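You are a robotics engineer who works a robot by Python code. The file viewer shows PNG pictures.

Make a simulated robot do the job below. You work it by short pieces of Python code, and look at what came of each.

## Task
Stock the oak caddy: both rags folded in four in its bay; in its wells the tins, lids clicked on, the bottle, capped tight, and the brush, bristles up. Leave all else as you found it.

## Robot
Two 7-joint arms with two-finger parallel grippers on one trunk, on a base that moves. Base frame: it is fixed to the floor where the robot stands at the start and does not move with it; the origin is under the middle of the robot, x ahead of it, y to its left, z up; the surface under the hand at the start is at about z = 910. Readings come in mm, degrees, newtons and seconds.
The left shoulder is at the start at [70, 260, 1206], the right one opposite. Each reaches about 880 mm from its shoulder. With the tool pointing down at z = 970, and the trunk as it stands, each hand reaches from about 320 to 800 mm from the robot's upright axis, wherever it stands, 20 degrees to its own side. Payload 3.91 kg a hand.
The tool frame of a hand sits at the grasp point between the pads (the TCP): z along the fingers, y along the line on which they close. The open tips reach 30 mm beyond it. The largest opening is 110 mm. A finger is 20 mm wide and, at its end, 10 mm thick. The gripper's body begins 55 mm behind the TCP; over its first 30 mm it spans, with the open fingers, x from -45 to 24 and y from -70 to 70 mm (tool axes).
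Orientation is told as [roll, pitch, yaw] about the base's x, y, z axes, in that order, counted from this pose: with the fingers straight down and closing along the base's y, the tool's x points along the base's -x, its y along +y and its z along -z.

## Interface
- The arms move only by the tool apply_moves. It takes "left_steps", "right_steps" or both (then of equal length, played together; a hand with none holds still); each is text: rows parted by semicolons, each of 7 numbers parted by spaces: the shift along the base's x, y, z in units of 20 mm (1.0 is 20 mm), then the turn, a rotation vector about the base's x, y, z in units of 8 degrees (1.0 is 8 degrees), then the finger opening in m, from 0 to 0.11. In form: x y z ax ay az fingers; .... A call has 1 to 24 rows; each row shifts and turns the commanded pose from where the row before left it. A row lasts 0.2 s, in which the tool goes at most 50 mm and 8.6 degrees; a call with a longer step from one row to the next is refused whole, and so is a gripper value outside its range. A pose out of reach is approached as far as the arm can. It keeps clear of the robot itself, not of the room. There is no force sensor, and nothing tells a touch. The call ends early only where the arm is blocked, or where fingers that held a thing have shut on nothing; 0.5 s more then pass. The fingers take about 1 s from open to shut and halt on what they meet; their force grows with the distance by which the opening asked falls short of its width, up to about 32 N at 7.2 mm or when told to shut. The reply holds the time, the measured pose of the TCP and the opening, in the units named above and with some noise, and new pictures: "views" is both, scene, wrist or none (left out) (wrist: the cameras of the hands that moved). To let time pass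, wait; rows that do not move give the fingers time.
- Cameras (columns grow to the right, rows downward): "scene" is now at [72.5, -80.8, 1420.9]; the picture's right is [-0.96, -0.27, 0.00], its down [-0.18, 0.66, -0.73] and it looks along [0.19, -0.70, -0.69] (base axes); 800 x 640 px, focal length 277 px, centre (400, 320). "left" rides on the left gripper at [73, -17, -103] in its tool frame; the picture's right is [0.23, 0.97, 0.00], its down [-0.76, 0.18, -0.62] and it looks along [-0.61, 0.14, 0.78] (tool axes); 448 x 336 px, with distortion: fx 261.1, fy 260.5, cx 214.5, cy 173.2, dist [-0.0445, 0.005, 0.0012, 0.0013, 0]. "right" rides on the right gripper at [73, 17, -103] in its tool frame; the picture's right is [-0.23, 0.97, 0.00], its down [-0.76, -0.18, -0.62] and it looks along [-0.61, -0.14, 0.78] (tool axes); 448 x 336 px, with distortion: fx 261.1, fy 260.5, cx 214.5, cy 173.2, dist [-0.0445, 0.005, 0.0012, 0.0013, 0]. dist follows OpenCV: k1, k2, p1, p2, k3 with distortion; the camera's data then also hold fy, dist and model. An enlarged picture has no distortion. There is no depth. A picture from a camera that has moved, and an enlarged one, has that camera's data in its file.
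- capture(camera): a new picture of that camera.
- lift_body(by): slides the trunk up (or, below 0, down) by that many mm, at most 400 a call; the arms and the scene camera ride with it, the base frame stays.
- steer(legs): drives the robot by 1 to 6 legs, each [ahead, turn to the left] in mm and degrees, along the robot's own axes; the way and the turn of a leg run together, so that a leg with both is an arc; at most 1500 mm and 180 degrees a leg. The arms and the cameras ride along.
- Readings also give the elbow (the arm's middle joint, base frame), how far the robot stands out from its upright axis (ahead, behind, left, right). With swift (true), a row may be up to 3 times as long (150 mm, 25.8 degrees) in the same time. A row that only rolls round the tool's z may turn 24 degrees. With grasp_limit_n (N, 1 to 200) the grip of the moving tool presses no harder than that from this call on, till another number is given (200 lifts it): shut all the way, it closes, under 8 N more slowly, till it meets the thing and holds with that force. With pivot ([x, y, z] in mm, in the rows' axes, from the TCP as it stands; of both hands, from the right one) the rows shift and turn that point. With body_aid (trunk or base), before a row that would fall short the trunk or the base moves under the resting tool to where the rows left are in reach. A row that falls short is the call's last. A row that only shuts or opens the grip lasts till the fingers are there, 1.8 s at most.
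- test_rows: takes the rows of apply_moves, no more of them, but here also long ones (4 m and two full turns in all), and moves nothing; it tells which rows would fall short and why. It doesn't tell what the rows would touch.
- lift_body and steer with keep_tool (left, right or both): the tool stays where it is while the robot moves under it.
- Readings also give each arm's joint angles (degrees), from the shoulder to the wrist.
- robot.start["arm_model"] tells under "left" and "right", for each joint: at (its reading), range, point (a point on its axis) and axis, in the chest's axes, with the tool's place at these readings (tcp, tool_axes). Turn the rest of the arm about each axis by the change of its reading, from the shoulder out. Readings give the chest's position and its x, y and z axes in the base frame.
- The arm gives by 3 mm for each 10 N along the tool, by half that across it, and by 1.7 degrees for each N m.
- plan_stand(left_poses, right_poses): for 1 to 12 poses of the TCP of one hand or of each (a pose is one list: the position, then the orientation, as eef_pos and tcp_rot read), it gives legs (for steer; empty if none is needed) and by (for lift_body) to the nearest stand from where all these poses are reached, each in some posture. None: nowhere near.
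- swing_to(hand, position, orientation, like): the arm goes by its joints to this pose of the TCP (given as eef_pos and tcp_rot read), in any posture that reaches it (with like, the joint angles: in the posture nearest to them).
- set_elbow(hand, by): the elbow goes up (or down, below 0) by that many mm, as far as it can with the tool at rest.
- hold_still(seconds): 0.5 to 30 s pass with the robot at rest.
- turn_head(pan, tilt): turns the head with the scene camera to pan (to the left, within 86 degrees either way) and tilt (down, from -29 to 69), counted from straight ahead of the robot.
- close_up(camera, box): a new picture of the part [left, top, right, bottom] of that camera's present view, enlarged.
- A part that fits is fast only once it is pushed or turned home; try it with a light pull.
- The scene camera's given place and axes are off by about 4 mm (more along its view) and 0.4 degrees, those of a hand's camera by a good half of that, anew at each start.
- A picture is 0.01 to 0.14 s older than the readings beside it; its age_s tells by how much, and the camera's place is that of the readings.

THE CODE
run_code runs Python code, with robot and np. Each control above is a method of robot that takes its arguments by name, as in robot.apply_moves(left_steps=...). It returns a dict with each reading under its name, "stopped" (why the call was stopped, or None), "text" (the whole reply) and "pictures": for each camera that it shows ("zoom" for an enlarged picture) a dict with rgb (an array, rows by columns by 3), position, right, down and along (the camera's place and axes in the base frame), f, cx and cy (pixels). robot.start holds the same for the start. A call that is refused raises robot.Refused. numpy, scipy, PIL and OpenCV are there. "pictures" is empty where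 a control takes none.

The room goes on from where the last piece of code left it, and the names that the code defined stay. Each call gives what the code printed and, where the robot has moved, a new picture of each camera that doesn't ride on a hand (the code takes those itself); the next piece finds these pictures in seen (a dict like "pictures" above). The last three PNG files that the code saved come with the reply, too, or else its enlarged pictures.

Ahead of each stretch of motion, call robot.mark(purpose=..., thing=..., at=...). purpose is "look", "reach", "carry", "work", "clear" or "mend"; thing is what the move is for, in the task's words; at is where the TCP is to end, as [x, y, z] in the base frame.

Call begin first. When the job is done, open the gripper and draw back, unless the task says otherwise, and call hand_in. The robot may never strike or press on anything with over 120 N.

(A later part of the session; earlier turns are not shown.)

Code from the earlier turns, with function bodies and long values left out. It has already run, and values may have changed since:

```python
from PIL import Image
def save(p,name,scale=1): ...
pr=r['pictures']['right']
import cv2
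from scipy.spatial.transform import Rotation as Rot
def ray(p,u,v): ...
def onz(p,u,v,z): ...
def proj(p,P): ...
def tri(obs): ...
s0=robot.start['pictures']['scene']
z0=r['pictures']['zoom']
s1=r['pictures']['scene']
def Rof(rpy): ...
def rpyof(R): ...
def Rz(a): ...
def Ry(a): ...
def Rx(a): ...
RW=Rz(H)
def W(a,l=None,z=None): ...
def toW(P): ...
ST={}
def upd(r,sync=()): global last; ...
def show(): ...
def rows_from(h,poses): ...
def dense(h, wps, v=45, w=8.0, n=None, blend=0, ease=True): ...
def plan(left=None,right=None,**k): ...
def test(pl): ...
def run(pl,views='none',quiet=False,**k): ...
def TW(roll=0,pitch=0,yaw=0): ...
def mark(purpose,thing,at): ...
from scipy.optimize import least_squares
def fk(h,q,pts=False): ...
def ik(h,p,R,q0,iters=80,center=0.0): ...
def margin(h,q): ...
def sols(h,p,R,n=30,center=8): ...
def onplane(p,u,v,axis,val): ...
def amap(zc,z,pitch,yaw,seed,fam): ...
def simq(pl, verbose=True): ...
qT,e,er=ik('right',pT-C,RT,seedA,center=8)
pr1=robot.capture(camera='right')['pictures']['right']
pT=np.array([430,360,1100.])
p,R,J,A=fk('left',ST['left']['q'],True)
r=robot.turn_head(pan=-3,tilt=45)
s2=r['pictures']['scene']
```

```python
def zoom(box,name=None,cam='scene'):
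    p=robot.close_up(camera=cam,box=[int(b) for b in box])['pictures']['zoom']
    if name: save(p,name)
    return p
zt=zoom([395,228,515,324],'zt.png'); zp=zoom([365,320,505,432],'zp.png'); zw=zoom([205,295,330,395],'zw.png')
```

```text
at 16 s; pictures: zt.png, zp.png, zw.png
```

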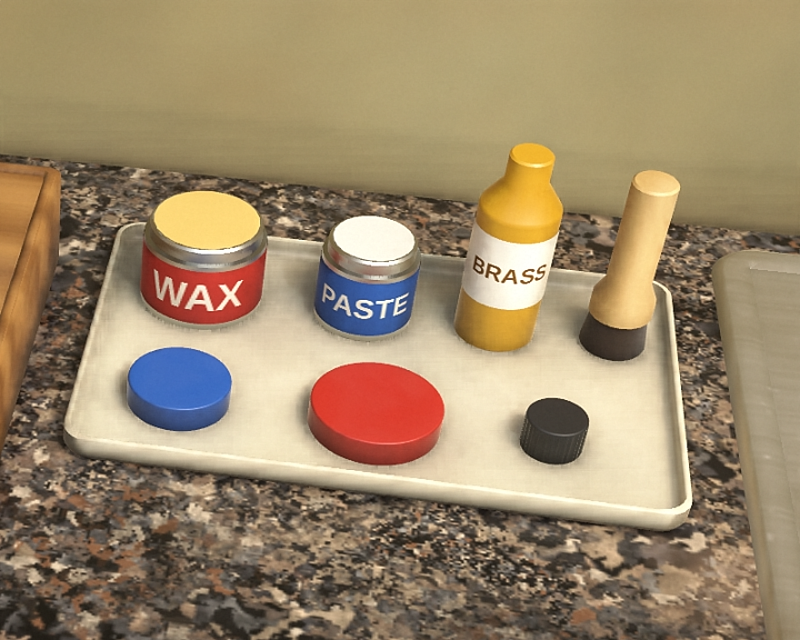

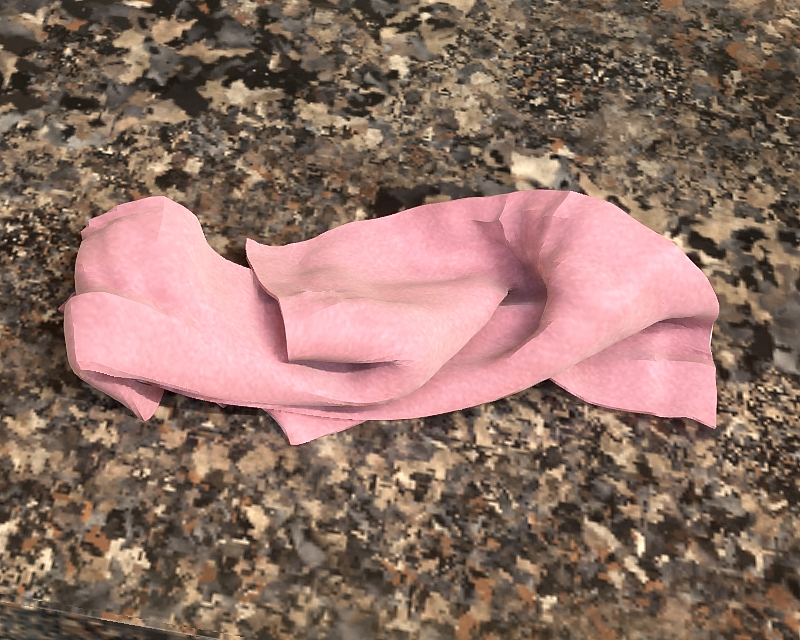

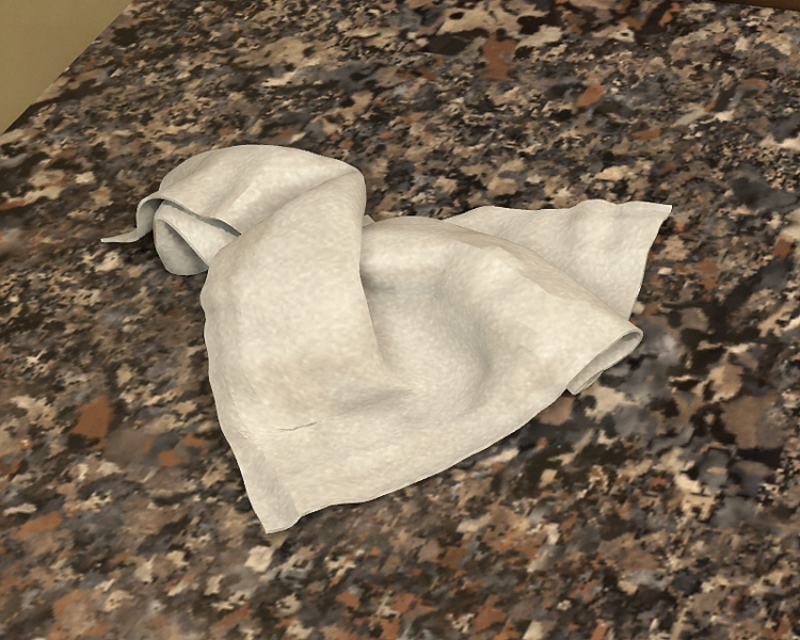

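```python
zc_=zoom([260,215,415,339],'zc.png')
pr2=robot.capture(camera='right')['pictures']['right']; save(pr2,'r2.png',2)
pl2=robot.capture(camera='left')['pictures']['left']; save(pl2,'l2.png',2)
```

```text
at 16 s; pictures: zc.png, r2.png, l2.png
```

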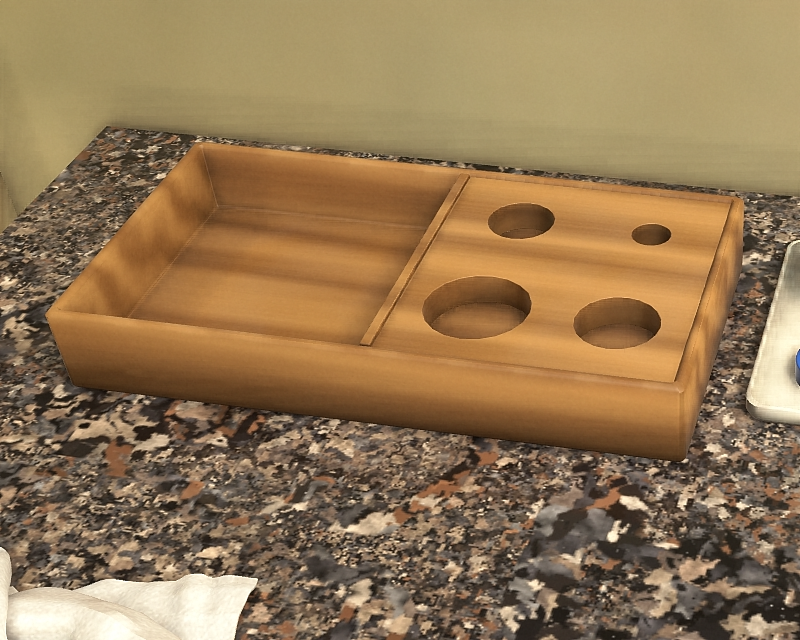

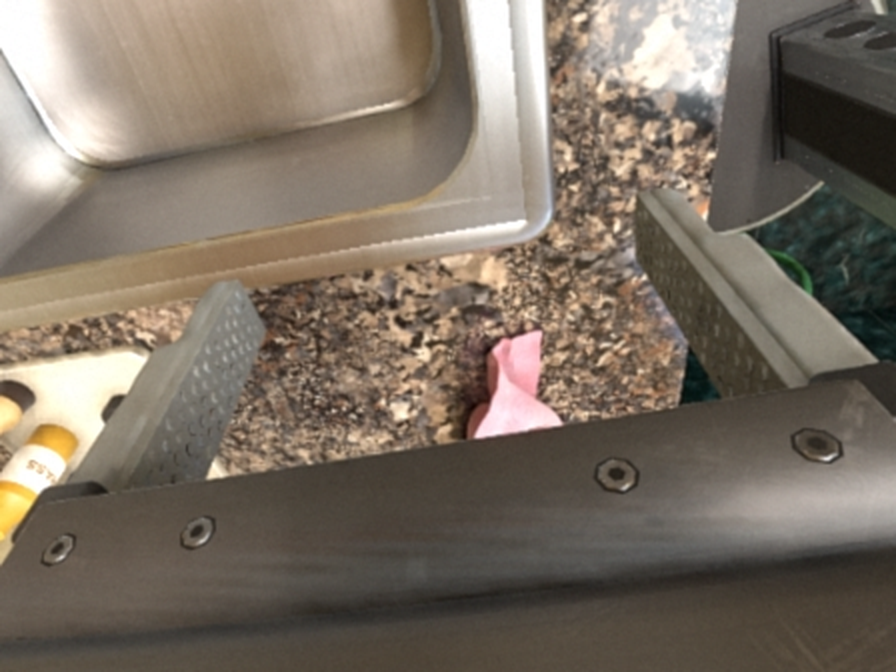

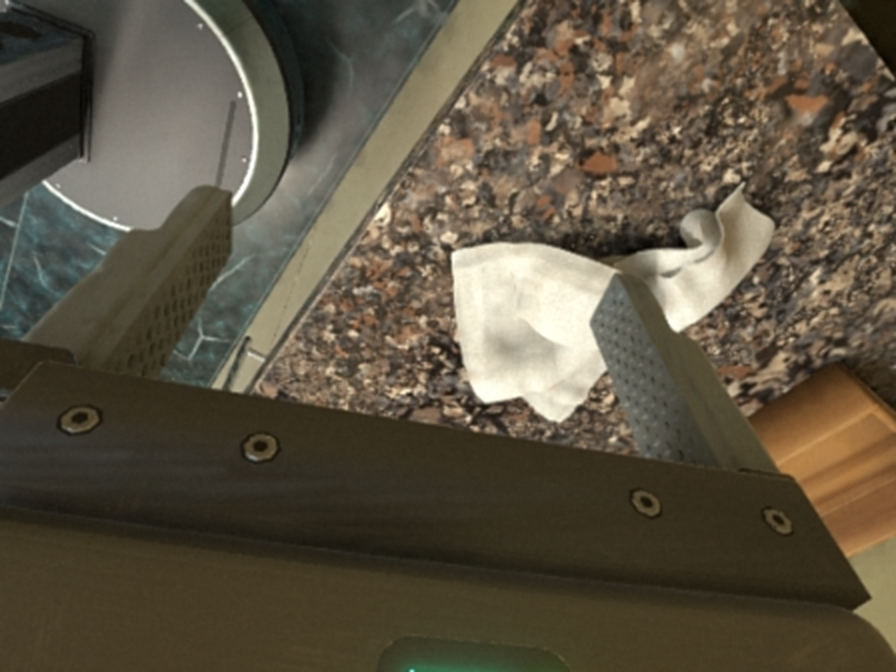

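```python
from PIL import ImageDraw
def projN(p,P):
    q=P-np.array(p['position']); Z=q@np.array(p['along']); x=q@np.array(p['right'])/Z; y=q@np.array(p['down'])/Z
    if p.get('dist') is not None:
        k1,k2,p1,p2,k3=p['dist']; r2=x*x+y*y; k=1+k1*r2+k2*r2*r2+k3*r2**3
        x,y=x*k+2*p1*x*y+p2*(r2+2*x*x), y*k+p1*(r2+2*y*y)+2*p2*x*y
    return p['cx']+p['f']*x,p['cy']+p.get('fy',p['f'])*y
def rect(p,a0,a1,l0,l1,z,s=2.0):
    A,L=np.meshgrid(np.arange(a1,a0,-1/s),np.arange(l1,l0,-1/s),indexing='ij')
    P=np.stack([A,L,np.full_like(A,z)],-1)@RW.T
    u,v=projN(p,P); return cv2.remap(p['rgb'],(u-.5).astype('f4'),(v-.5).astype('f4'),cv2.INTER_CUBIC)
def topview(p,a0,a1,l0,l1,z,name,s=2.0,step=50):
    im=Image.fromarray(rect(p,a0,a1,l0,l1,z,s)); d=ImageDraw.Draw(im)
    for a in range(int(np.ceil(a0/step))*step,int(a1)+1,step):
        d.text((2,(a1-a)*s-10),str(a),fill=(0,255,255))
        for l in range(int(np.ceil(l0/step))*step,int(l1)+1,step):
            x,y=(l1-l)*s,(a1-a)*s; d.line([x-4,y,x+4,y],fill=(0,255,255)); d.line([x,y-4,x,y+4],fill=(0,255,255))
    for l in range(int(np.ceil(l0/step))*step,int(l1)+1,step): d.text(((l1-l)*s+2,2),str(l),fill=(0,255,255))
    im.save(name)
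def shift(p,q,box,z,s=2.0,m=20):
    a0,a1,l0,l1=box
    f=lambda x:(lambda g:cv2.GaussianBlur(g,(0,0),1.5*s)-cv2.GaussianBlur(g,(0,0),8*s))(cv2.cvtColor(x,cv2.COLOR_RGB2GRAY).astype('f4'))
    A=f(rect(p,a0-m,a1+m,l0-m,l1+m,z,s)); B=f(rect(q,a0-m,a1+m,l0-m,l1+m,z,s))[int(m*s):-int(m*s),int(m*s):-int(m*s)]
    c=cv2.matchTemplate(A,B,cv2.TM_CCOEFF_NORMED); i,j=np.unravel_index(c.argmax(),c.shape)
    return -(i/s-m),-(j/s-m),round(float(c.max()),2)   # place in p minus place in q (a,l)
zall=zoom([140,220,540,540])
for z in(904,910,916):
    print(z,'L',shift(zall,pl2,(380,480,490,570),z),'R',shift(zall,pr2,(540,640,-140,-40),z),'s1',shift(zall,s1,(380,440,250,350),z),'z0',shift(zall,z0,(380,600,520,590),z), 'r0',shift(zall,pr,(620,690,70,130),z))
topview(zall,300,960,-200,640,910,'top.png',s=1.5)
print(last['text'])
```

```text
904 L (np.float64(2.0), np.float64(19.0), 0.89) R (np.float64(-0.5), np.float64(-6.0), 0.83) s1 (np.float64(1.0), np.float64(13.0), 0.95) z0 (np.float64(1.5), np.float64(5.0), 0.9) r0 (np.float64(7.5), np.float64(4.5), 0.36)
910 L (np.float64(1.5), np.float64(13.0), 0.86) R (np.float64(-4.0), np.float64(-0.0), 0.87) s1 (np.float64(3.0), np.float64(12.0), 0.95) z0 (np.float64(2.0), np.float64(4.5), 0.92) r0 (np.float64(-0.5), np.float64(4.0), 0.37)
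916 L (np.float64(1.0), np.float64(7.0), 0.82) R (np.float64(-7.0), np.float64(6.0), 0.89) s1 (np.float64(4.5), np.float64(11.0), 0.96) z0 (np.float64(3.0), np.float64(3.5), 0.93) r0 (np.float64(-8.0), np.float64(4.0), 0.38)
time_s: 15.8
left_eef_pos: [418.7, -373.2, 1099.9]
left_tcp_rot: [0.0, -0.1, -161.6]
left_finger_gap: 110.0
left_joint angles: [137.8, 49.8, -125.0, 122.2, -77.8, 26.5, 75.9]
left_elbow: [565.0, -180.0, 1389.0]
right_eef_pos: [-293.9, -477.4, 1099.4]
right_tcp_rot: [-0.1, 0.0, -1.8]
right_finger_gap: 110.0
right_joint angles: [137.7, 50.0, -124.9, 122.3, -77.9, 26.4, 76.1]
right_elbow: [-490.0, -335.0, 1388.0]
trunk travel left (down, up): [-716.0, 224.0]
robot x, y, heading: [0.3, -5.5, -81.6]
stands out: [500.0, 280.0, 610.0, 610.0]
chest position: [0.2, -0.2, 1205.8]
chest axes: [[0.1451, -0.9894, -0.0001], [0.9894, 0.1451, 0.0], [0.0001, -0.0001, 1.0]]
head pan, tilt: [-2.9, 44.9]
at 16 s; pictures: top.png
```

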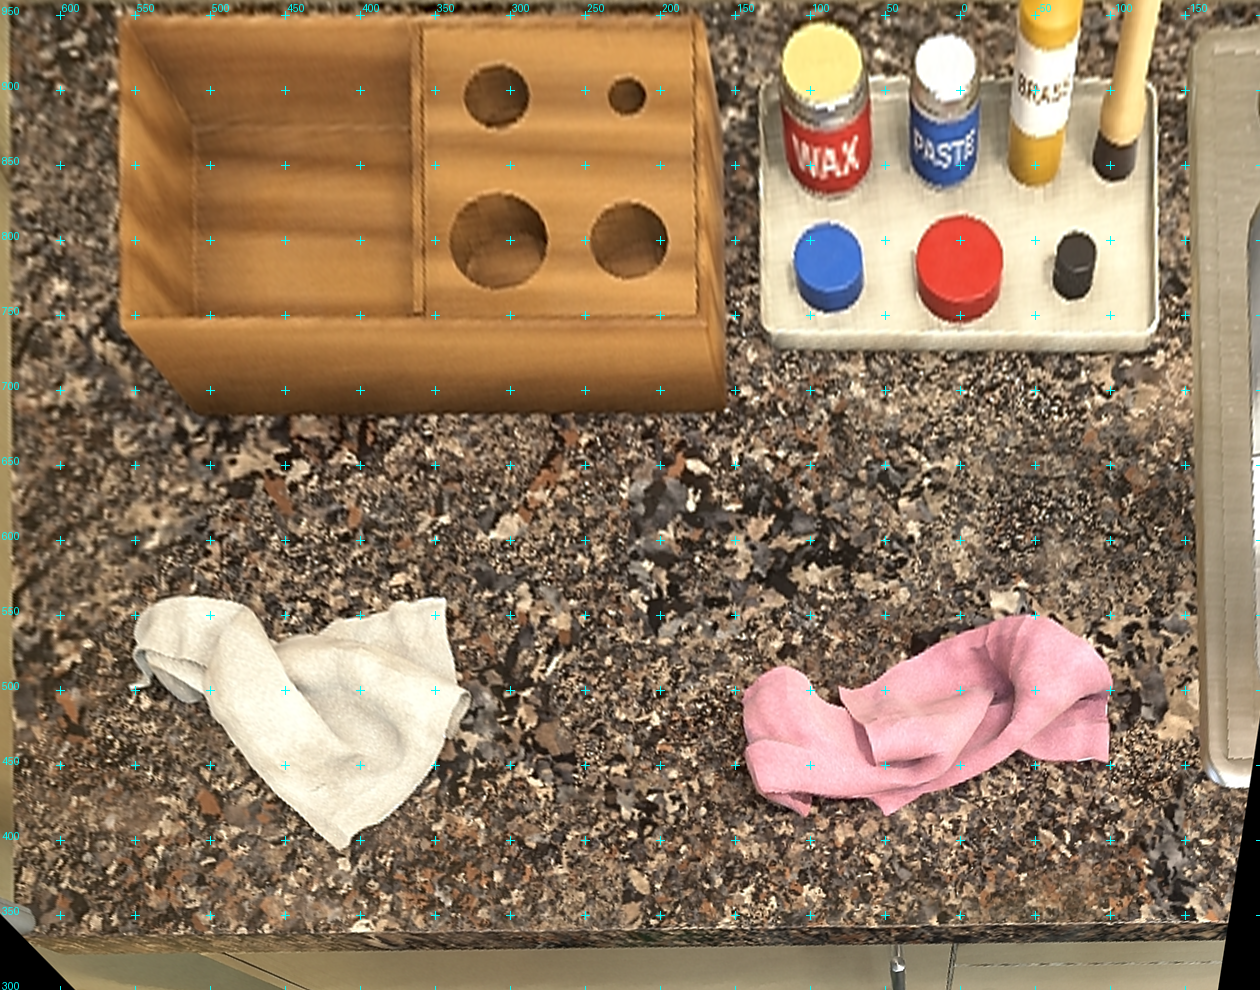

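```python
CAL={c:np.zeros(6) for c in('scene','left','right')}; ZT=910.
def cor(p,cam,x=None):
    x=CAL[cam] if x is None else x
    q=dict(p); raw=p.get('raw') or {k:np.array(p[k],float) for k in('position','right','down','along')}
    R=np.array([raw['right'],raw['down'],raw['along']]).T; U,_,Vt=np.linalg.svd(R); R=U@Vt
    R2=R@cv2.Rodrigues(np.radians(x[3:]))[0]
    q.update(position=raw['position']+R@x[:3],right=R2[:,0],down=R2[:,1],along=R2[:,2],raw=raw,cam=cam); return q
def rayN(p,u,v):
    fx=p['f']; fy=p.get('fy',fx); u=np.asarray(u,float);v=np.asarray(v,float)
    if p.get('dist') is not None:
        K=np.array([[fx,0,p['cx']],[0,fy,p['cy']],[0,0,1]])
        xy=cv2.undistortPoints(np.stack([u,v],-1).reshape(-1,1,2),K,np.array(p['dist'])).reshape(-1,2); x,y=xy.T
    else: x,y=(u-p['cx'])/fx,(v-p['cy'])/fy
    return np.stack([x,y,np.ones_like(x)],-1)
def matches(p,q,box=(345,930,-145,600),ps=50,m=22,s=1.5,thr=.78,z=None):
    z=z or ZT; a0,a1,l0,l1=box
    f=lambda x:(lambda g:cv2.GaussianBlur(g,(0,0),1.3*s)-cv2.GaussianBlur(g,(0,0),7*s))(cv2.cvtColor(x,cv2.COLOR_RGB2GRAY).astype('f4'))
    ra=rect(p,a0-m,a1+m,l0-m,l1+m,z,s); rb=rect(q,a0-m,a1+m,l0-m,l1+m,z,s); A=f(ra);B=f(rb); M=int(m*s);n=int(ps*s);out=[]
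    for i in range(M,A.shape[0]-M-n,n*2//3):
        for j in range(M,A.shape[1]-M-n,n*2//3):
            T=B[i:i+n,j:j+n]
            if (rb[i:i+n,j:j+n].sum(-1)==0).any() or (ra[i:i+n,j:j+n].sum(-1)==0).any(): continue
            if min(T[x:x+n//3,y:y+n//3].std() for x in(0,n//3,2*n//3) for y in(0,n//3,2*n//3))<5: continue
            c=cv2.matchTemplate(A[i-M:i+n+M,j-M:j+n+M],T,cv2.TM_CCOEFF_NORMED); k,l=np.unravel_index(c.argmax(),c.shape)
            if c.max()<thr or min(k,l)==0 or max(k,l)==2*M: continue
            dk=.5*(c[k-1,l]-c[k+1,l])/(c[k-1,l]-2*c[k,l]+c[k+1,l]); dl=.5*(c[k,l-1]-c[k,l+1])/(c[k,l-1]-2*c[k,l]+c[k,l+1])
            Pb=np.array([a1+m-(i+(n-1)/2)/s,l1+m-(j+(n-1)/2)/s,z]); Pa=Pb-[(k+dk-M)/s,(l+dl-M)/s,0]
            if Pb[0]>660 and -150<Pb[1]<580: continue
            out.append([*proj(p,W(Pa)),*proj(q,W(Pb))])
    return np.array(out)
PAIRS=[]
def addpair(p,q,**k):
    m=matches(p,q,**k); print(p['cam'],q['cam'],len(m))
    if len(m)>=2: PAIRS.append((p,q,rayN(p,m[:,0],m[:,1]),rayN(q,m[:,2],m[:,3])))
def planept(p,d,z):
    D=d@np.array([p['right'],p['down'],p['along']]); return p['position']+D*((z-p['position'][2])/D[:,2])[:,None]
EXTRA=[]  # (pic,u,v,P)
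def calib(verbose=True):
    global ZT
    def res(x,raw=False):
        cx={'scene':x[:6],'left':x[6:12],'right':x[12:18]}; z=x[18]; out=[]
        for p,q,dp,dq in PAIRS:
            e=(planept(cor(p,p['cam'],cx[p['cam']]),dp,z)-planept(cor(q,q['cam'],cx[q['cam']]),dq,z))[:,:2]
            if raw: print(p['cam'],q['cam'],len(e),'mean',toW([*e.mean(0),0])[:2],'sd',e.std(0))
            out.append(e.ravel()/1.0/max(1,np.sqrt(len(e)/8)))
        for p,u,v,P in EXTRA:
            pc=cor(p,p['cam'],cx[p['cam']]); o,d=ray(pc,u,v); e=np.cross(P-o,d)
            if raw: print('extra',p['cam'],e)
            out.append(e/0.8)
        out.append(x[:6]/[4,4,8,.4,.4,.4]); out.append(x[6:18]/([2.4,2.4,4,.24,.24,.24]*2)); out.append([(z-910)/5])
        return np.concatenate(out)
    x0=np.r_[CAL['scene'],CAL['left'],CAL['right'],ZT]
    s=least_squares(res,x0,loss='soft_l1',f_scale=2.0); x=s.x
    CAL.update(scene=x[:6],left=x[6:12],right=x[12:18]); ZT=x[18]
    if verbose:
        res(x,True); sd=np.sqrt(np.diag(np.linalg.inv(s.jac.T@s.jac)))
        with np.printoptions(precision=2): print(CAL,ZT,'\nsd',sd)
zall,z0,s1,s0,s2,zt,zp,zw,zc_=[cor(p,'scene') for p in(zall,z0,s1,s0,s2,zt,zp,zw,zc_)]
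pr,pr1,pr2=[cor(p,'right') for p in(pr,pr1,pr2)]; pl2=cor(pl2,'left')
for q in(z0,s1,pr,pr1,pr2,pl2): addpair(zall,q)
addpair(s1,pr1); addpair(z0,pr); addpair(pl2,pr1)
calib()
```

```text
scene scene 54
scene scene 70
scene right 18
scene right 1
scene right 15
scene left 25
scene right 1
scene right 5
left right 0
scene scene 54 mean [-0.1  0.1] sd [0.6 0.5]
scene scene 70 mean [0. 0.] sd [0.3 0.3]
scene right 18 mean [-0.  0.] sd [0.1 0.2]
scene right 15 mean [ 0.1 -0. ] sd [0.1 0.1]
scene left 25 mean [ 0. -0.] sd [0.2 0.1]
scene right 5 mean [-0.1 -0. ] sd [0.1 0.1]
{'scene': array([ 0.12,  2.65,  4.52,  0.39,  0.4 , -0.49]), 'left': array([-0.28,  1.9 , -3.78, -0.16,  0.02,  0.11]), 'right': array([-1.09, -1.13,  2.13,  0.1 , -0.16,  0.04])} 911.2833096307406 
sd [1.04 1.65 1.64 0.08 0.07 0.05 1.37 1.62 2.08 0.2  0.17 0.13 1.42 1.68
 1.66 0.17 0.17 0.1  2.05]
at 16 s; pictures: none, as the robot has not moved
```

```python
def zoom(box,name=None,cam='scene'):
    r=robot.close_up(camera=cam,box=[int(b) for b in box]); p=cor(r['pictures']['zoom'],cam)
    if name: save(p,name)
    return p
def cap(cam,name=None,scale=None):
    p=cor(robot.capture(camera=cam)['pictures'][cam],cam)
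    if name: save(p,name,scale or (1 if cam=='scene' else 2))
    return p
def zoomat(P,half,name=None,cam='scene'):
    p=cap(cam); u,v=proj(p,P); Wd,Hh=(800,640) if cam=='scene' else (448,336); hw=half; hh=half*Hh/Wd
    u=min(max(u,hw),Wd-hw); v=min(max(v,hh),Hh-hh)
    return zoom([u-hw,v-hh,u+hw,v+hh],name,cam)
def fingers(h,g=None):
    s=ST[h]; g=s['g'] if g is None else g; L=[]
    for sg in(1,-1):
        c=[s['p']+s['R']@np.array([x,sg*y,30]) for x,y in[(-10,g/2),(10,g/2),(10,g/2+10),(-10,g/2+10),(-10,g/2)]]
        L.append(c)
        for x in(-10,10): L.append([s['p']+s['R']@np.array([x,sg*g/2,z]) for z in(30,-30)])
    return L
def overlay(p,lines,name,scale=1,col=(0,255,0)):
    im=Image.fromarray(p['rgb']); 
    if scale!=1: im=im.resize((int(im.width*scale),int(im.height*scale)),Image.LANCZOS)
    d=ImageDraw.Draw(im)
    for L in lines:
        pts=[tuple(proj(p,P)*scale) for P in L]
        if len(pts)==1: x,y=pts[0]; d.line([x-5,y,x+5,y],fill=col); d.line([x,y-5,x,y+5],fill=col)
        else: d.line(pts,fill=col)
    im.save(name)
fr=zoomat(ST['right']['p']-[0,0,10],66); overlay(fr,fingers('right'),'f1.png')
fl=zoomat(ST['left']['p']-[0,0,10],66); overlay(fl,fingers('left'),'f2.png')
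fh=zoom([70,50,410,305],cam='right'); overlay(fh,fingers('right'),'f3.png')
print(fh['rgb'].shape)
```

```text
(333, 448, 3)
at 16 s; pictures: f1.png, f2.png, f3.png
```

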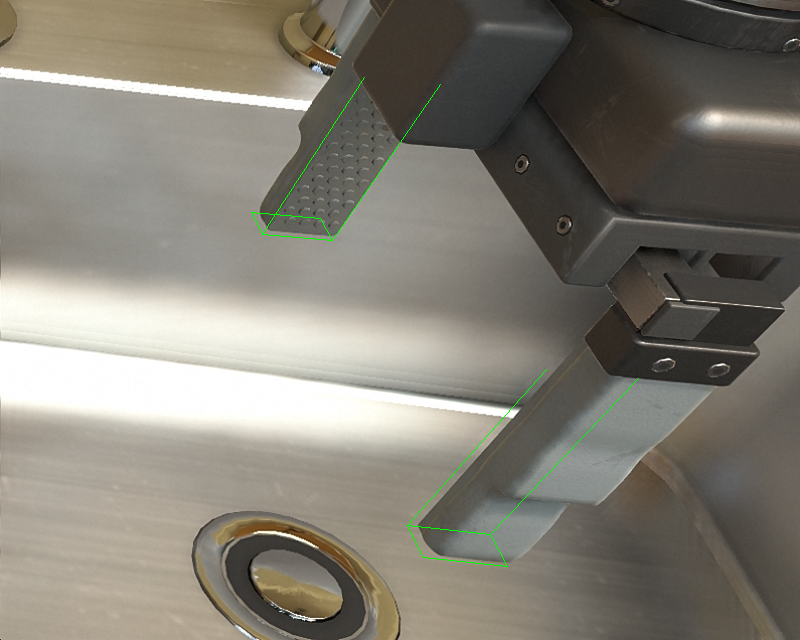

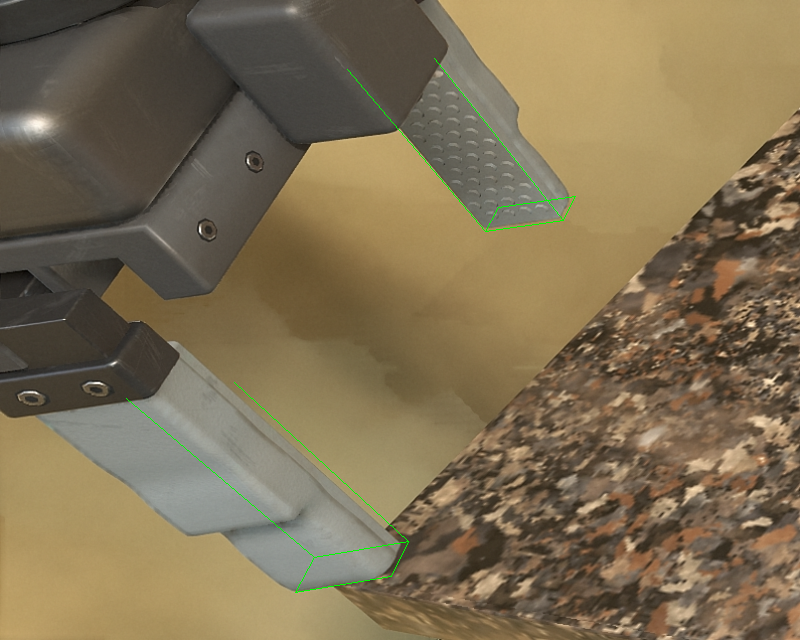

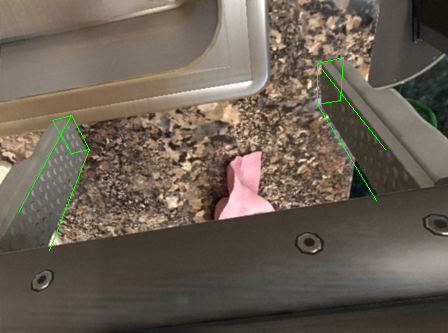

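```python
def tipc(h,x,y): s=ST[h]; return s['p']+s['R']@np.array([x,y,30.])
def nearest_tip(h,p,u,v):
    c=[tipc(h,x,y*ST[h]['g']/2) for x in(-10,10) for y in(-1,1)]
    return min(c,key=lambda P:np.linalg.norm(proj(p,P)-[u,v]))
for h,p,pts in(('right',fr,[(268,233),(335,238)]),('left',fl,[(486,229),(562,219)])):
    for u,v in pts: EXTRA.append((p,u,v,nearest_tip(h,p,u,v)))
calib()
a=zoom([370,340,440,396],'a.png'); b=zoom([430,340,500,396],'b.png')
c=zoom([215,150,305,218],cam='right'); save(c,'c.png',2)
```

```text
scene scene 54 mean [-0.1  0. ] sd [0.6 0.5]
scene scene 70 mean [0.1 0.1] sd [0.3 0.3]
scene right 18 mean [-0.  0.] sd [0.2 0.2]
scene right 15 mean [ 0.1 -0.1] sd [0.1 0.1]
scene left 25 mean [-0. -0.] sd [0.2 0.2]
scene right 5 mean [-0.1  0. ] sd [0.1 0.1]
extra scene [-0.   0.4 -0.5]
extra scene [-0.3  0.1  0.1]
extra scene [-0.   0.3 -0.2]
extra scene [ 0.2 -0.   0.2]
{'scene': array([-0.11,  3.23,  5.29,  0.38,  0.39, -0.51]), 'left': array([-0.28,  1.26, -3.08, -0.14,  0.02,  0.09]), 'right': array([-1.12, -1.41,  2.93,  0.11, -0.15,  0.03])} 910.2825580144687 
sd [0.86 0.77 0.5  0.07 0.06 0.03 1.29 1.35 1.14 0.19 0.17 0.12 1.38 1.32
 1.04 0.17 0.17 0.09 0.85]
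at 16 s; pictures: a.png, b.png, c.png
```

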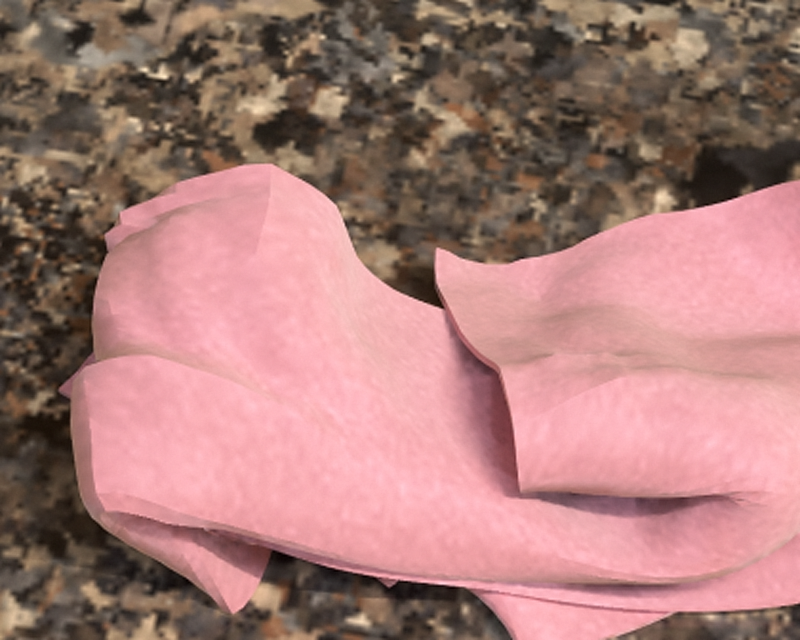

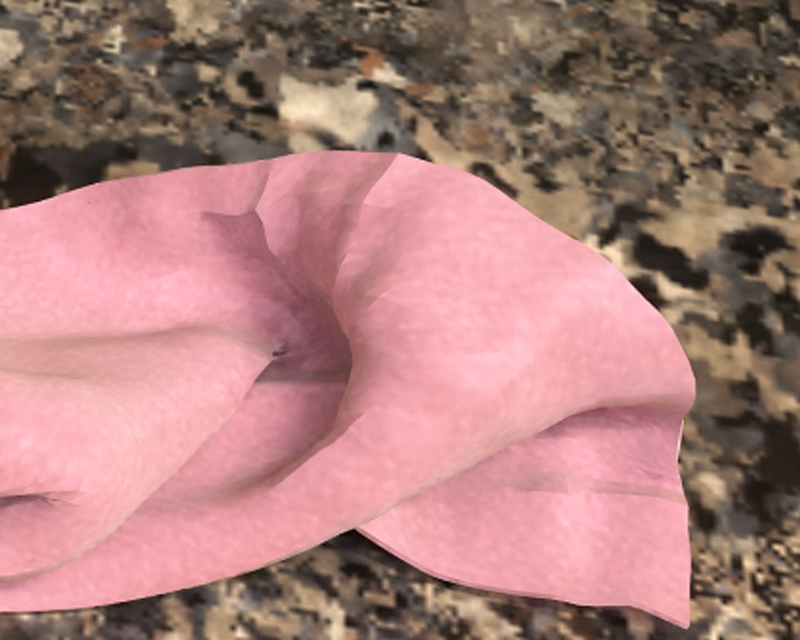

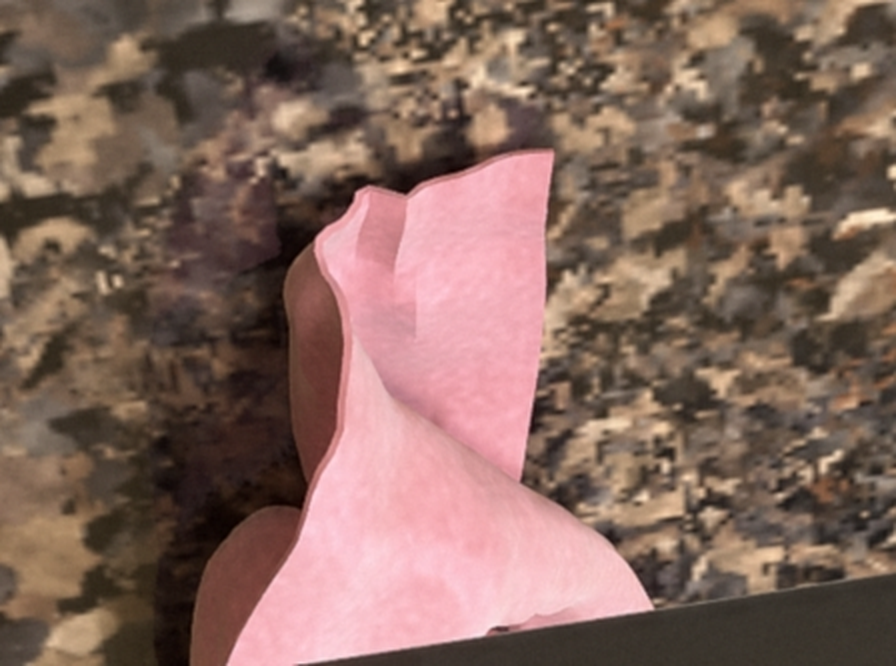

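```python
def T2(*obs):
    P,res=tri(obs); return toW(P).round(1),res.round(1)
def onW(p,u,v,z): return toW(onz(p,u,v,z))
print('P1',T2((b,689,629),(c,554/2,149/2)))
print('ridge',T2((b,694,385),(c,315/2,245/2)))
print('e',T2((b,687,503),(c,408/2,195/2)))
for z in(915,925,935,945): print('P4',onW(a,437,249,z),onW(a,500,372,z),onW(a,521,491,z))
pl=plan(right=[(W(464,-88,1010),TW(0,0,180),40)],left=[(W(480,110,1040),TW(0,0,-90),40)])
print(len(pl['right'])); test(pl); simq(pl)
```

```text
P1 (array([ 452. , -100. ,  916.7]), array([0., 0.]))
ridge (array([488.8, -99.6, 933.6]), array([3., 3.]))
e (array([473.4, -99.3, 922.6]), array([0.7, 0.7]))
P4 [501.8  76.  915. ] [476.   59.5 915. ] [451.1  51.7 915. ]
P4 [494.4  75.1 925. ] [469.1  58.9 925. ] [444.7  51.3 925. ]
P4 [486.9  74.1 935. ] [462.1  58.3 935. ] [438.3  50.8 935. ]
P4 [479.5  73.1 945. ] [455.2  57.6 945. ] [431.8  50.3 945. ]
12
every row is in reach
left 0 [ 136.   48. -123.  123.  -77.   26.   78.] err 0 elbW [ 139.  574. 1389.]
left 4 [ 126.   30. -115.  120.  -69.   24.   88.] err 0 elbW [ 243.  496. 1398.]
left 8 [ 121.   10. -112.  106.  -66.   24.   88.] err 0 elbW [ 318.  384. 1388.]
left 11 [ 118.   -3. -112.   93.  -65.   27.   82.] err 0 elbW [ 345.  304. 1373.]
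right 0 [ 136.   50. -123.  123.  -78.   26.   74.] err 0 elbW [ 385. -451. 1386.]
right 4 [ 128.   43. -118.  127.  -73.   21.   55.] err 0 elbW [ 421. -409. 1377.]
right 8 [ 121.   35. -115.  128.  -69.   16.   34.] err 0 elbW [ 454. -353. 1365.]
right 11 [ 117.   29. -114.  127.  -68.   13.   19.] err 0 elbW [ 471. -313. 1354.]
at 16 s; pictures: scene
```

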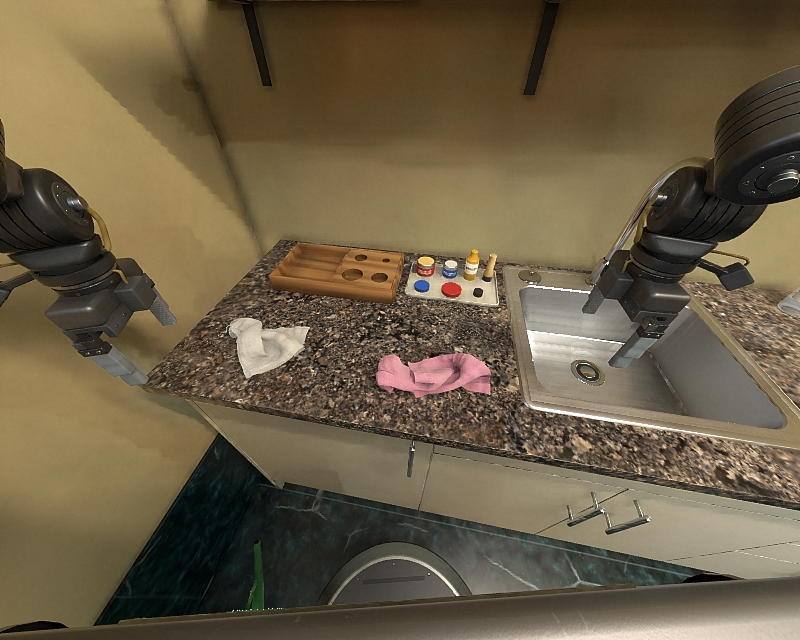

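```python
wl1=zoom([215,80,395,215],cam='left'); wz1=zoom([215,305,275,353]); wz2=zoom([262,315,322,363]); wz3=zoom([225,340,285,388])
mark('reach','pink rag corners',W(480,110,1040))
run(pl)
pl3=cap('left','l.png'); pr3=cap('right','r.png')
```

```text
left W [ 480.2  109.7 1040.6] rpyW [  0.2   0.  -89.8] gap 40.0 err [ 0.2 -0.3  0.6] q [120.4, -3.7, -115.6, 93.5, -60.4, 28.5, 84.2] elbW [ 340.  298. 1384.]
right W [ 464.2  -89.7 1010.8] rpyW [   0.1   -0.1 -179.8] gap 40.3 err [ 0.2 -1.7  0.8] q [121.6, 27.1, -120.2, 126.9, -61.9, 14.0, 19.3] elbW [ 462.6 -307.1 1375. ]
t 19.5 base [0.3, -5.5, -81.6] chestW [   0.3   -0.2 1205.5] stopped None
at 20 s; pictures: scene, l.png, r.png
```

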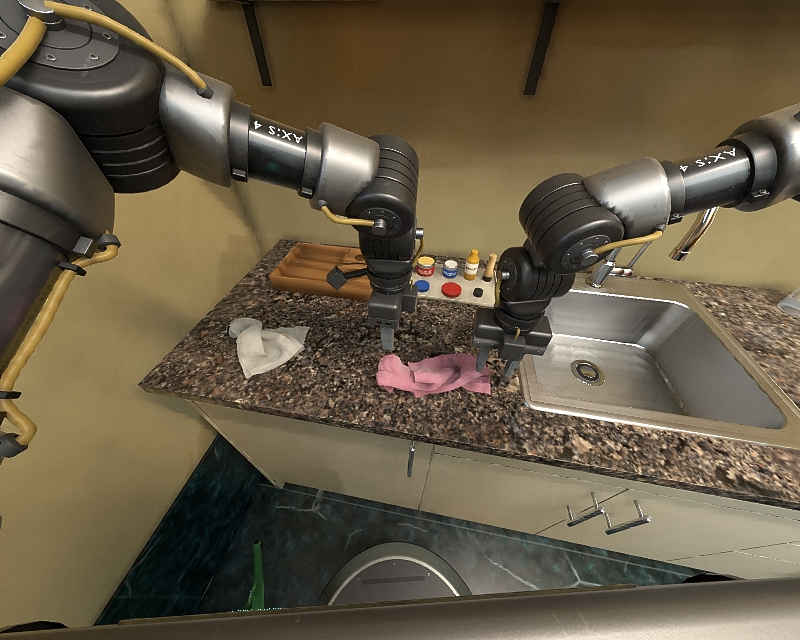

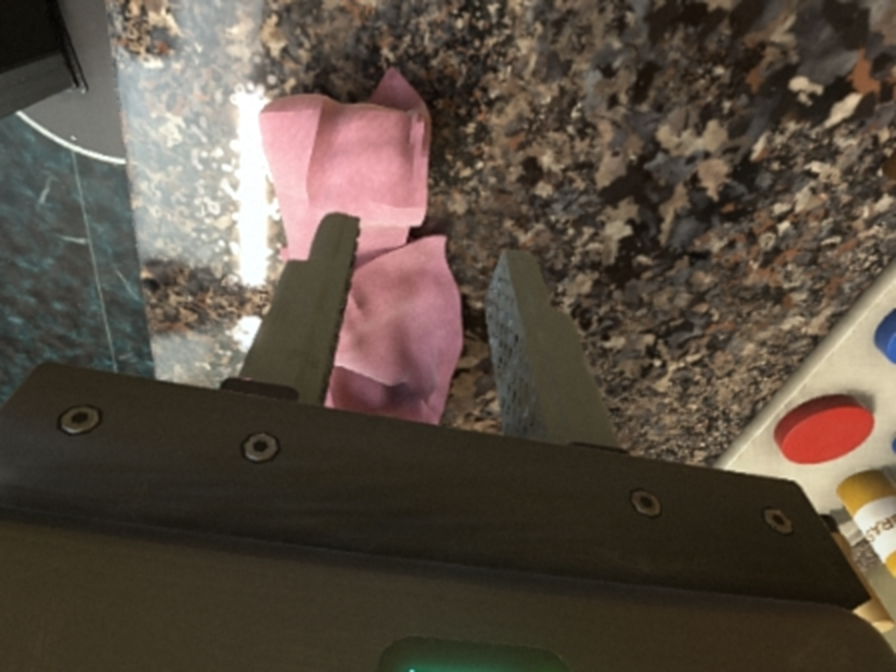

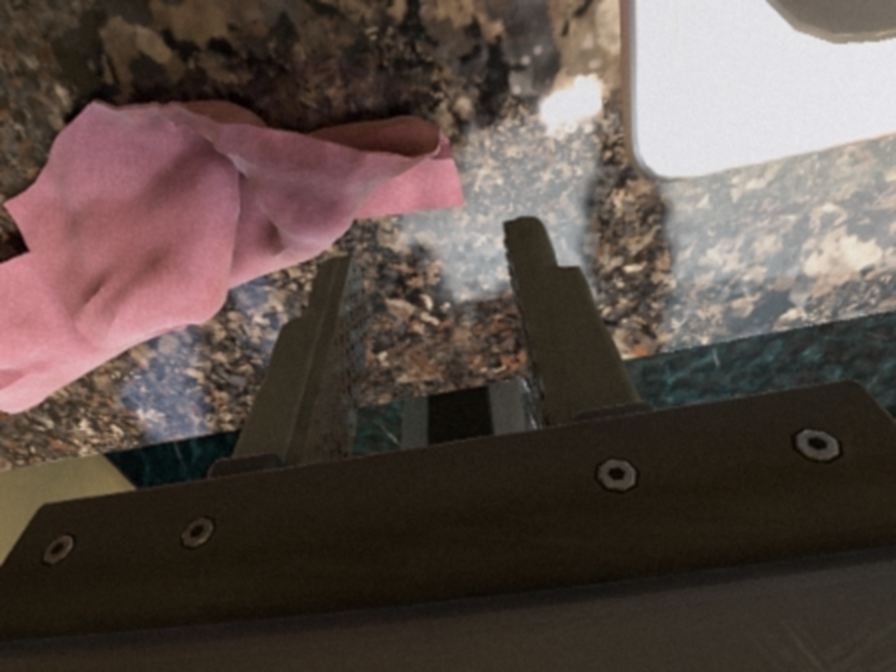

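```python
d=zoom([160,100,250,168],cam='left'); save(d,'d.png',2)
e=zoom([0,40,130,138],cam='right'); save(e,'e.png',2)
print('P4',T2((a,437,249),(pl3,444/2,235/2),(pr3,4/2,204/2)))
print('P1',T2((b,689,629),(c,554/2,149/2),(pr3,464/2,205/2)))
print('P3?',T2((a,58,392),(pl3,392/2,67/2)))
print('x',T2((a,233,613),(pl3,260/2,115/2)))
```

```text
P4 (array([496.6,  75.4, 921.3]), array([0.5, 0.8, 0.5]))
P1 (array([ 452. , -100. ,  916.6]), array([0. , 0.1, 0.1]))
P3? (array([457.5, 139.9, 912.1]), array([0.6, 0.6]))
x (array([410.8, 103.5, 917.5]), array([7.2, 7.2]))
at 20 s; pictures: d.png, e.png
```

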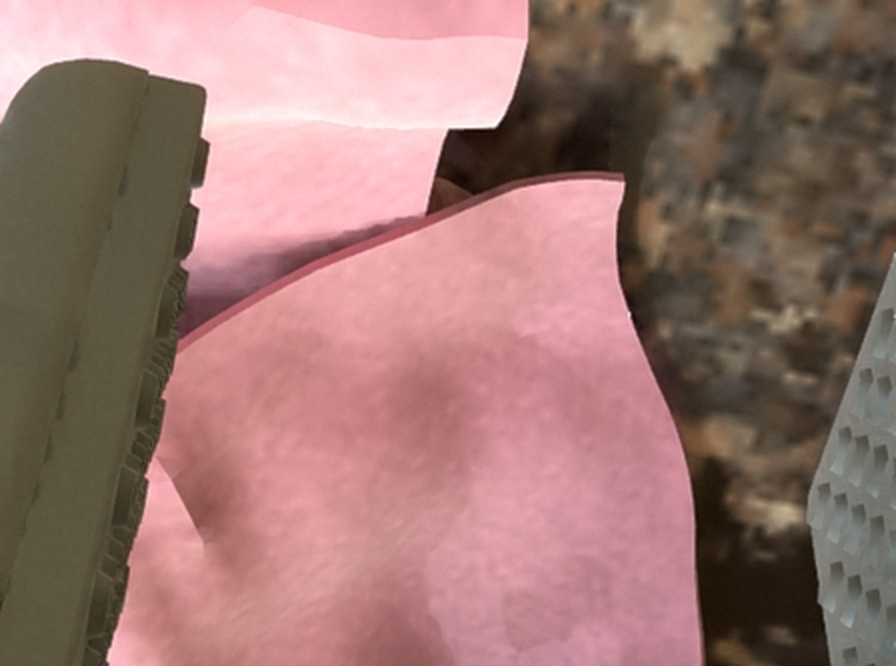

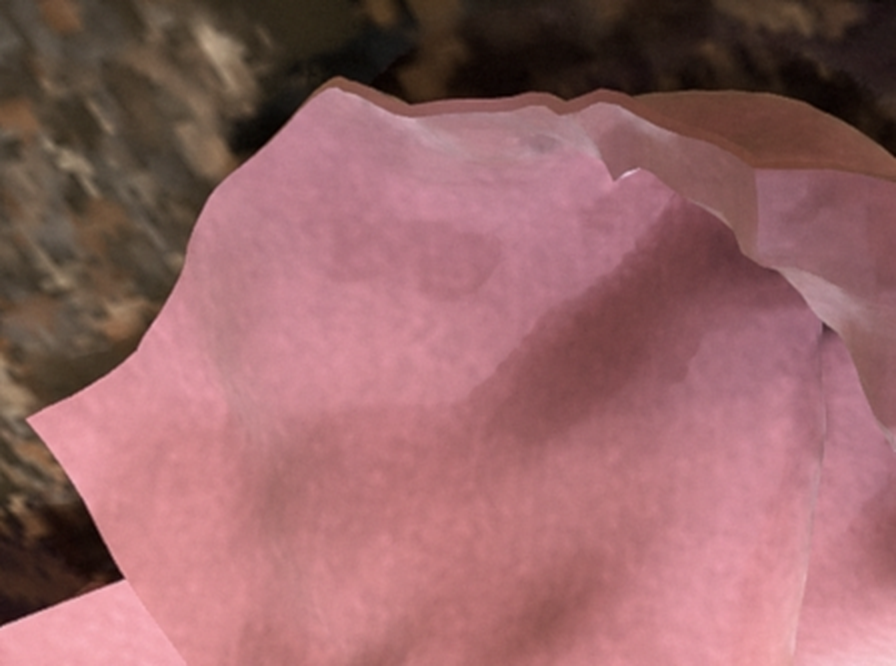

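```python
topview(d,440,530,20,110,919,'d.png',s=7,step=10)
topview(c,430,510,-130,-50,917,'e.png',s=7,step=10)
print('under edge',T2((d,427,215),(e,122,580)))
print([onW(d,u,v,915) for u,v in[(445,130),(427,215)]],[onW(e,u,v,915) for u,v in[(122,580),(0,627)]])
print([onW(d,u,v,919) for u,v in[(617,250),(665,400),(695,520),(700,660)]],[onW(e,u,v,919) for u,v in[(137,350),(185,260),(210,198),(333,78)]])
```

```text
under edge (array([472.5,  69. , 988.9]), array([42.1, 42.1]))
[array([526.6,  69.7, 915. ]), array([529.3,  49.3, 915. ])] [array([373. , 143.7, 915. ]), array([361. , 203.6, 915. ])]
[array([570.8,  52.6, 919. ]), array([598.8,  15.4, 919. ]), array([623.4, -20.5, 919. ]), array([649.7, -72.9, 919. ])] [array([455.2,  74.5, 919. ]), array([475.7,  45.7, 919. ]), array([488.6,  30. , 919. ]), array([506.7, -12.3, 919. ])]
at 20 s; pictures: d.png, e.png
```

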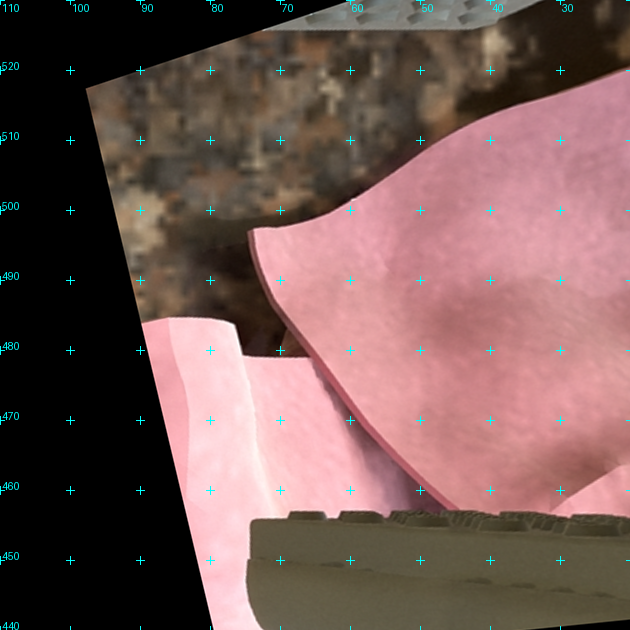

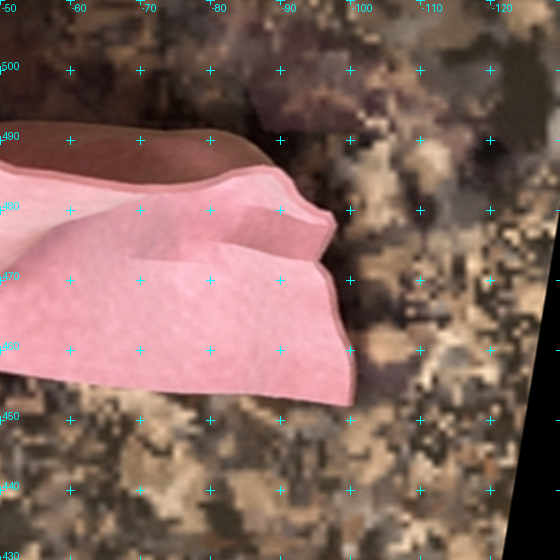

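```python
def axrot(ax,deg): ax=np.array(ax,float); return Rot.from_rotvec(ax/np.linalg.norm(ax)*deg,degrees=True).as_matrix()
def lean(dirW,deg):
    # rotation (base) that makes down-pointing fingers point toward dirW by deg
    d=W(dirW[0],dirW[1],0); return axrot(np.cross([0,0,-1.],d),deg)
def tcp_of(tipW,R): return W(tipW)-R[:,2]*30
def tipW(h): return toW(ST[h]['p']+ST[h]['R'][:,2]*30)
def pinch_pose(E,n,yaw,d=25,c=10,tilt=5,zt=911.5,pre=None):
    n=np.array(n,float); n/=np.linalg.norm(n); R=lean(n,tilt)@TW(0,0,yaw)
    if pre is not None: R=pre@R
    t0=np.r_[np.array(E)+n*(d-c)/2,zt]; t1=np.r_[np.array(E)+n*(d-2),zt-0.7]
    return dict(R=R,p0=tcp_of(t0,R),p1=tcp_of(t1,R),g=d+c)
def nyaw(yaw,sg): return sg*np.array([-np.sin(np.radians(yaw)),np.cos(np.radians(yaw))])
GL=pinch_pose((502,60),nyaw(-72,-1),-72,d=24,c=10,tilt=4,zt=912)
GR=pinch_pose((463.5,-99),(0,1),180,d=25,c=10,tilt=6,zt=912)
up=np.array([0,0,1.])
pl=plan(left=[(GL['p0']+30*up,GL['R'],GL['g']),(GL['p0'],None,None,20)],right=[(GR['p0']+30*up,GR['R'],GR['g']),(GR['p0'],None,None,20)],v=35)
test(pl)
mark('reach','pink rag corners',GL['p0'])
run(pl); print(tipW('left'),tipW('right'))
cap('left','l.png'); cap('right','r.png'); zoomat(W(480,0,930),70,'z.png');
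```

```text
every row is in reach
left W [497.6  58.4 944. ] rpyW [ -4.2   0.  -72.1] gap 34.0 err [ 0.3 -0.1  2.1] q [106.5, -13.0, -117.9, 78.0, -61.3, 26.2, 96.8] elbW [ 374.2  245.  1295. ]
right W [463.2 -95.5 942.6] rpyW [  -5.7    0.  -179.8] gap 34.6 err [-0.3 -0.9  0.8] q [112.0, 31.3, -123.4, 127.5, -56.5, 1.0, 15.1] elbW [ 481.8 -329.3 1317. ]
t 21.0 base [0.3, -5.5, -81.6] chestW [  -0.3   -0.1 1206.2] stopped None
[495.5  57.7 914.1] [463.2 -92.6 912.7]
at 21 s; pictures: scene, l.png, r.png, z.png
```

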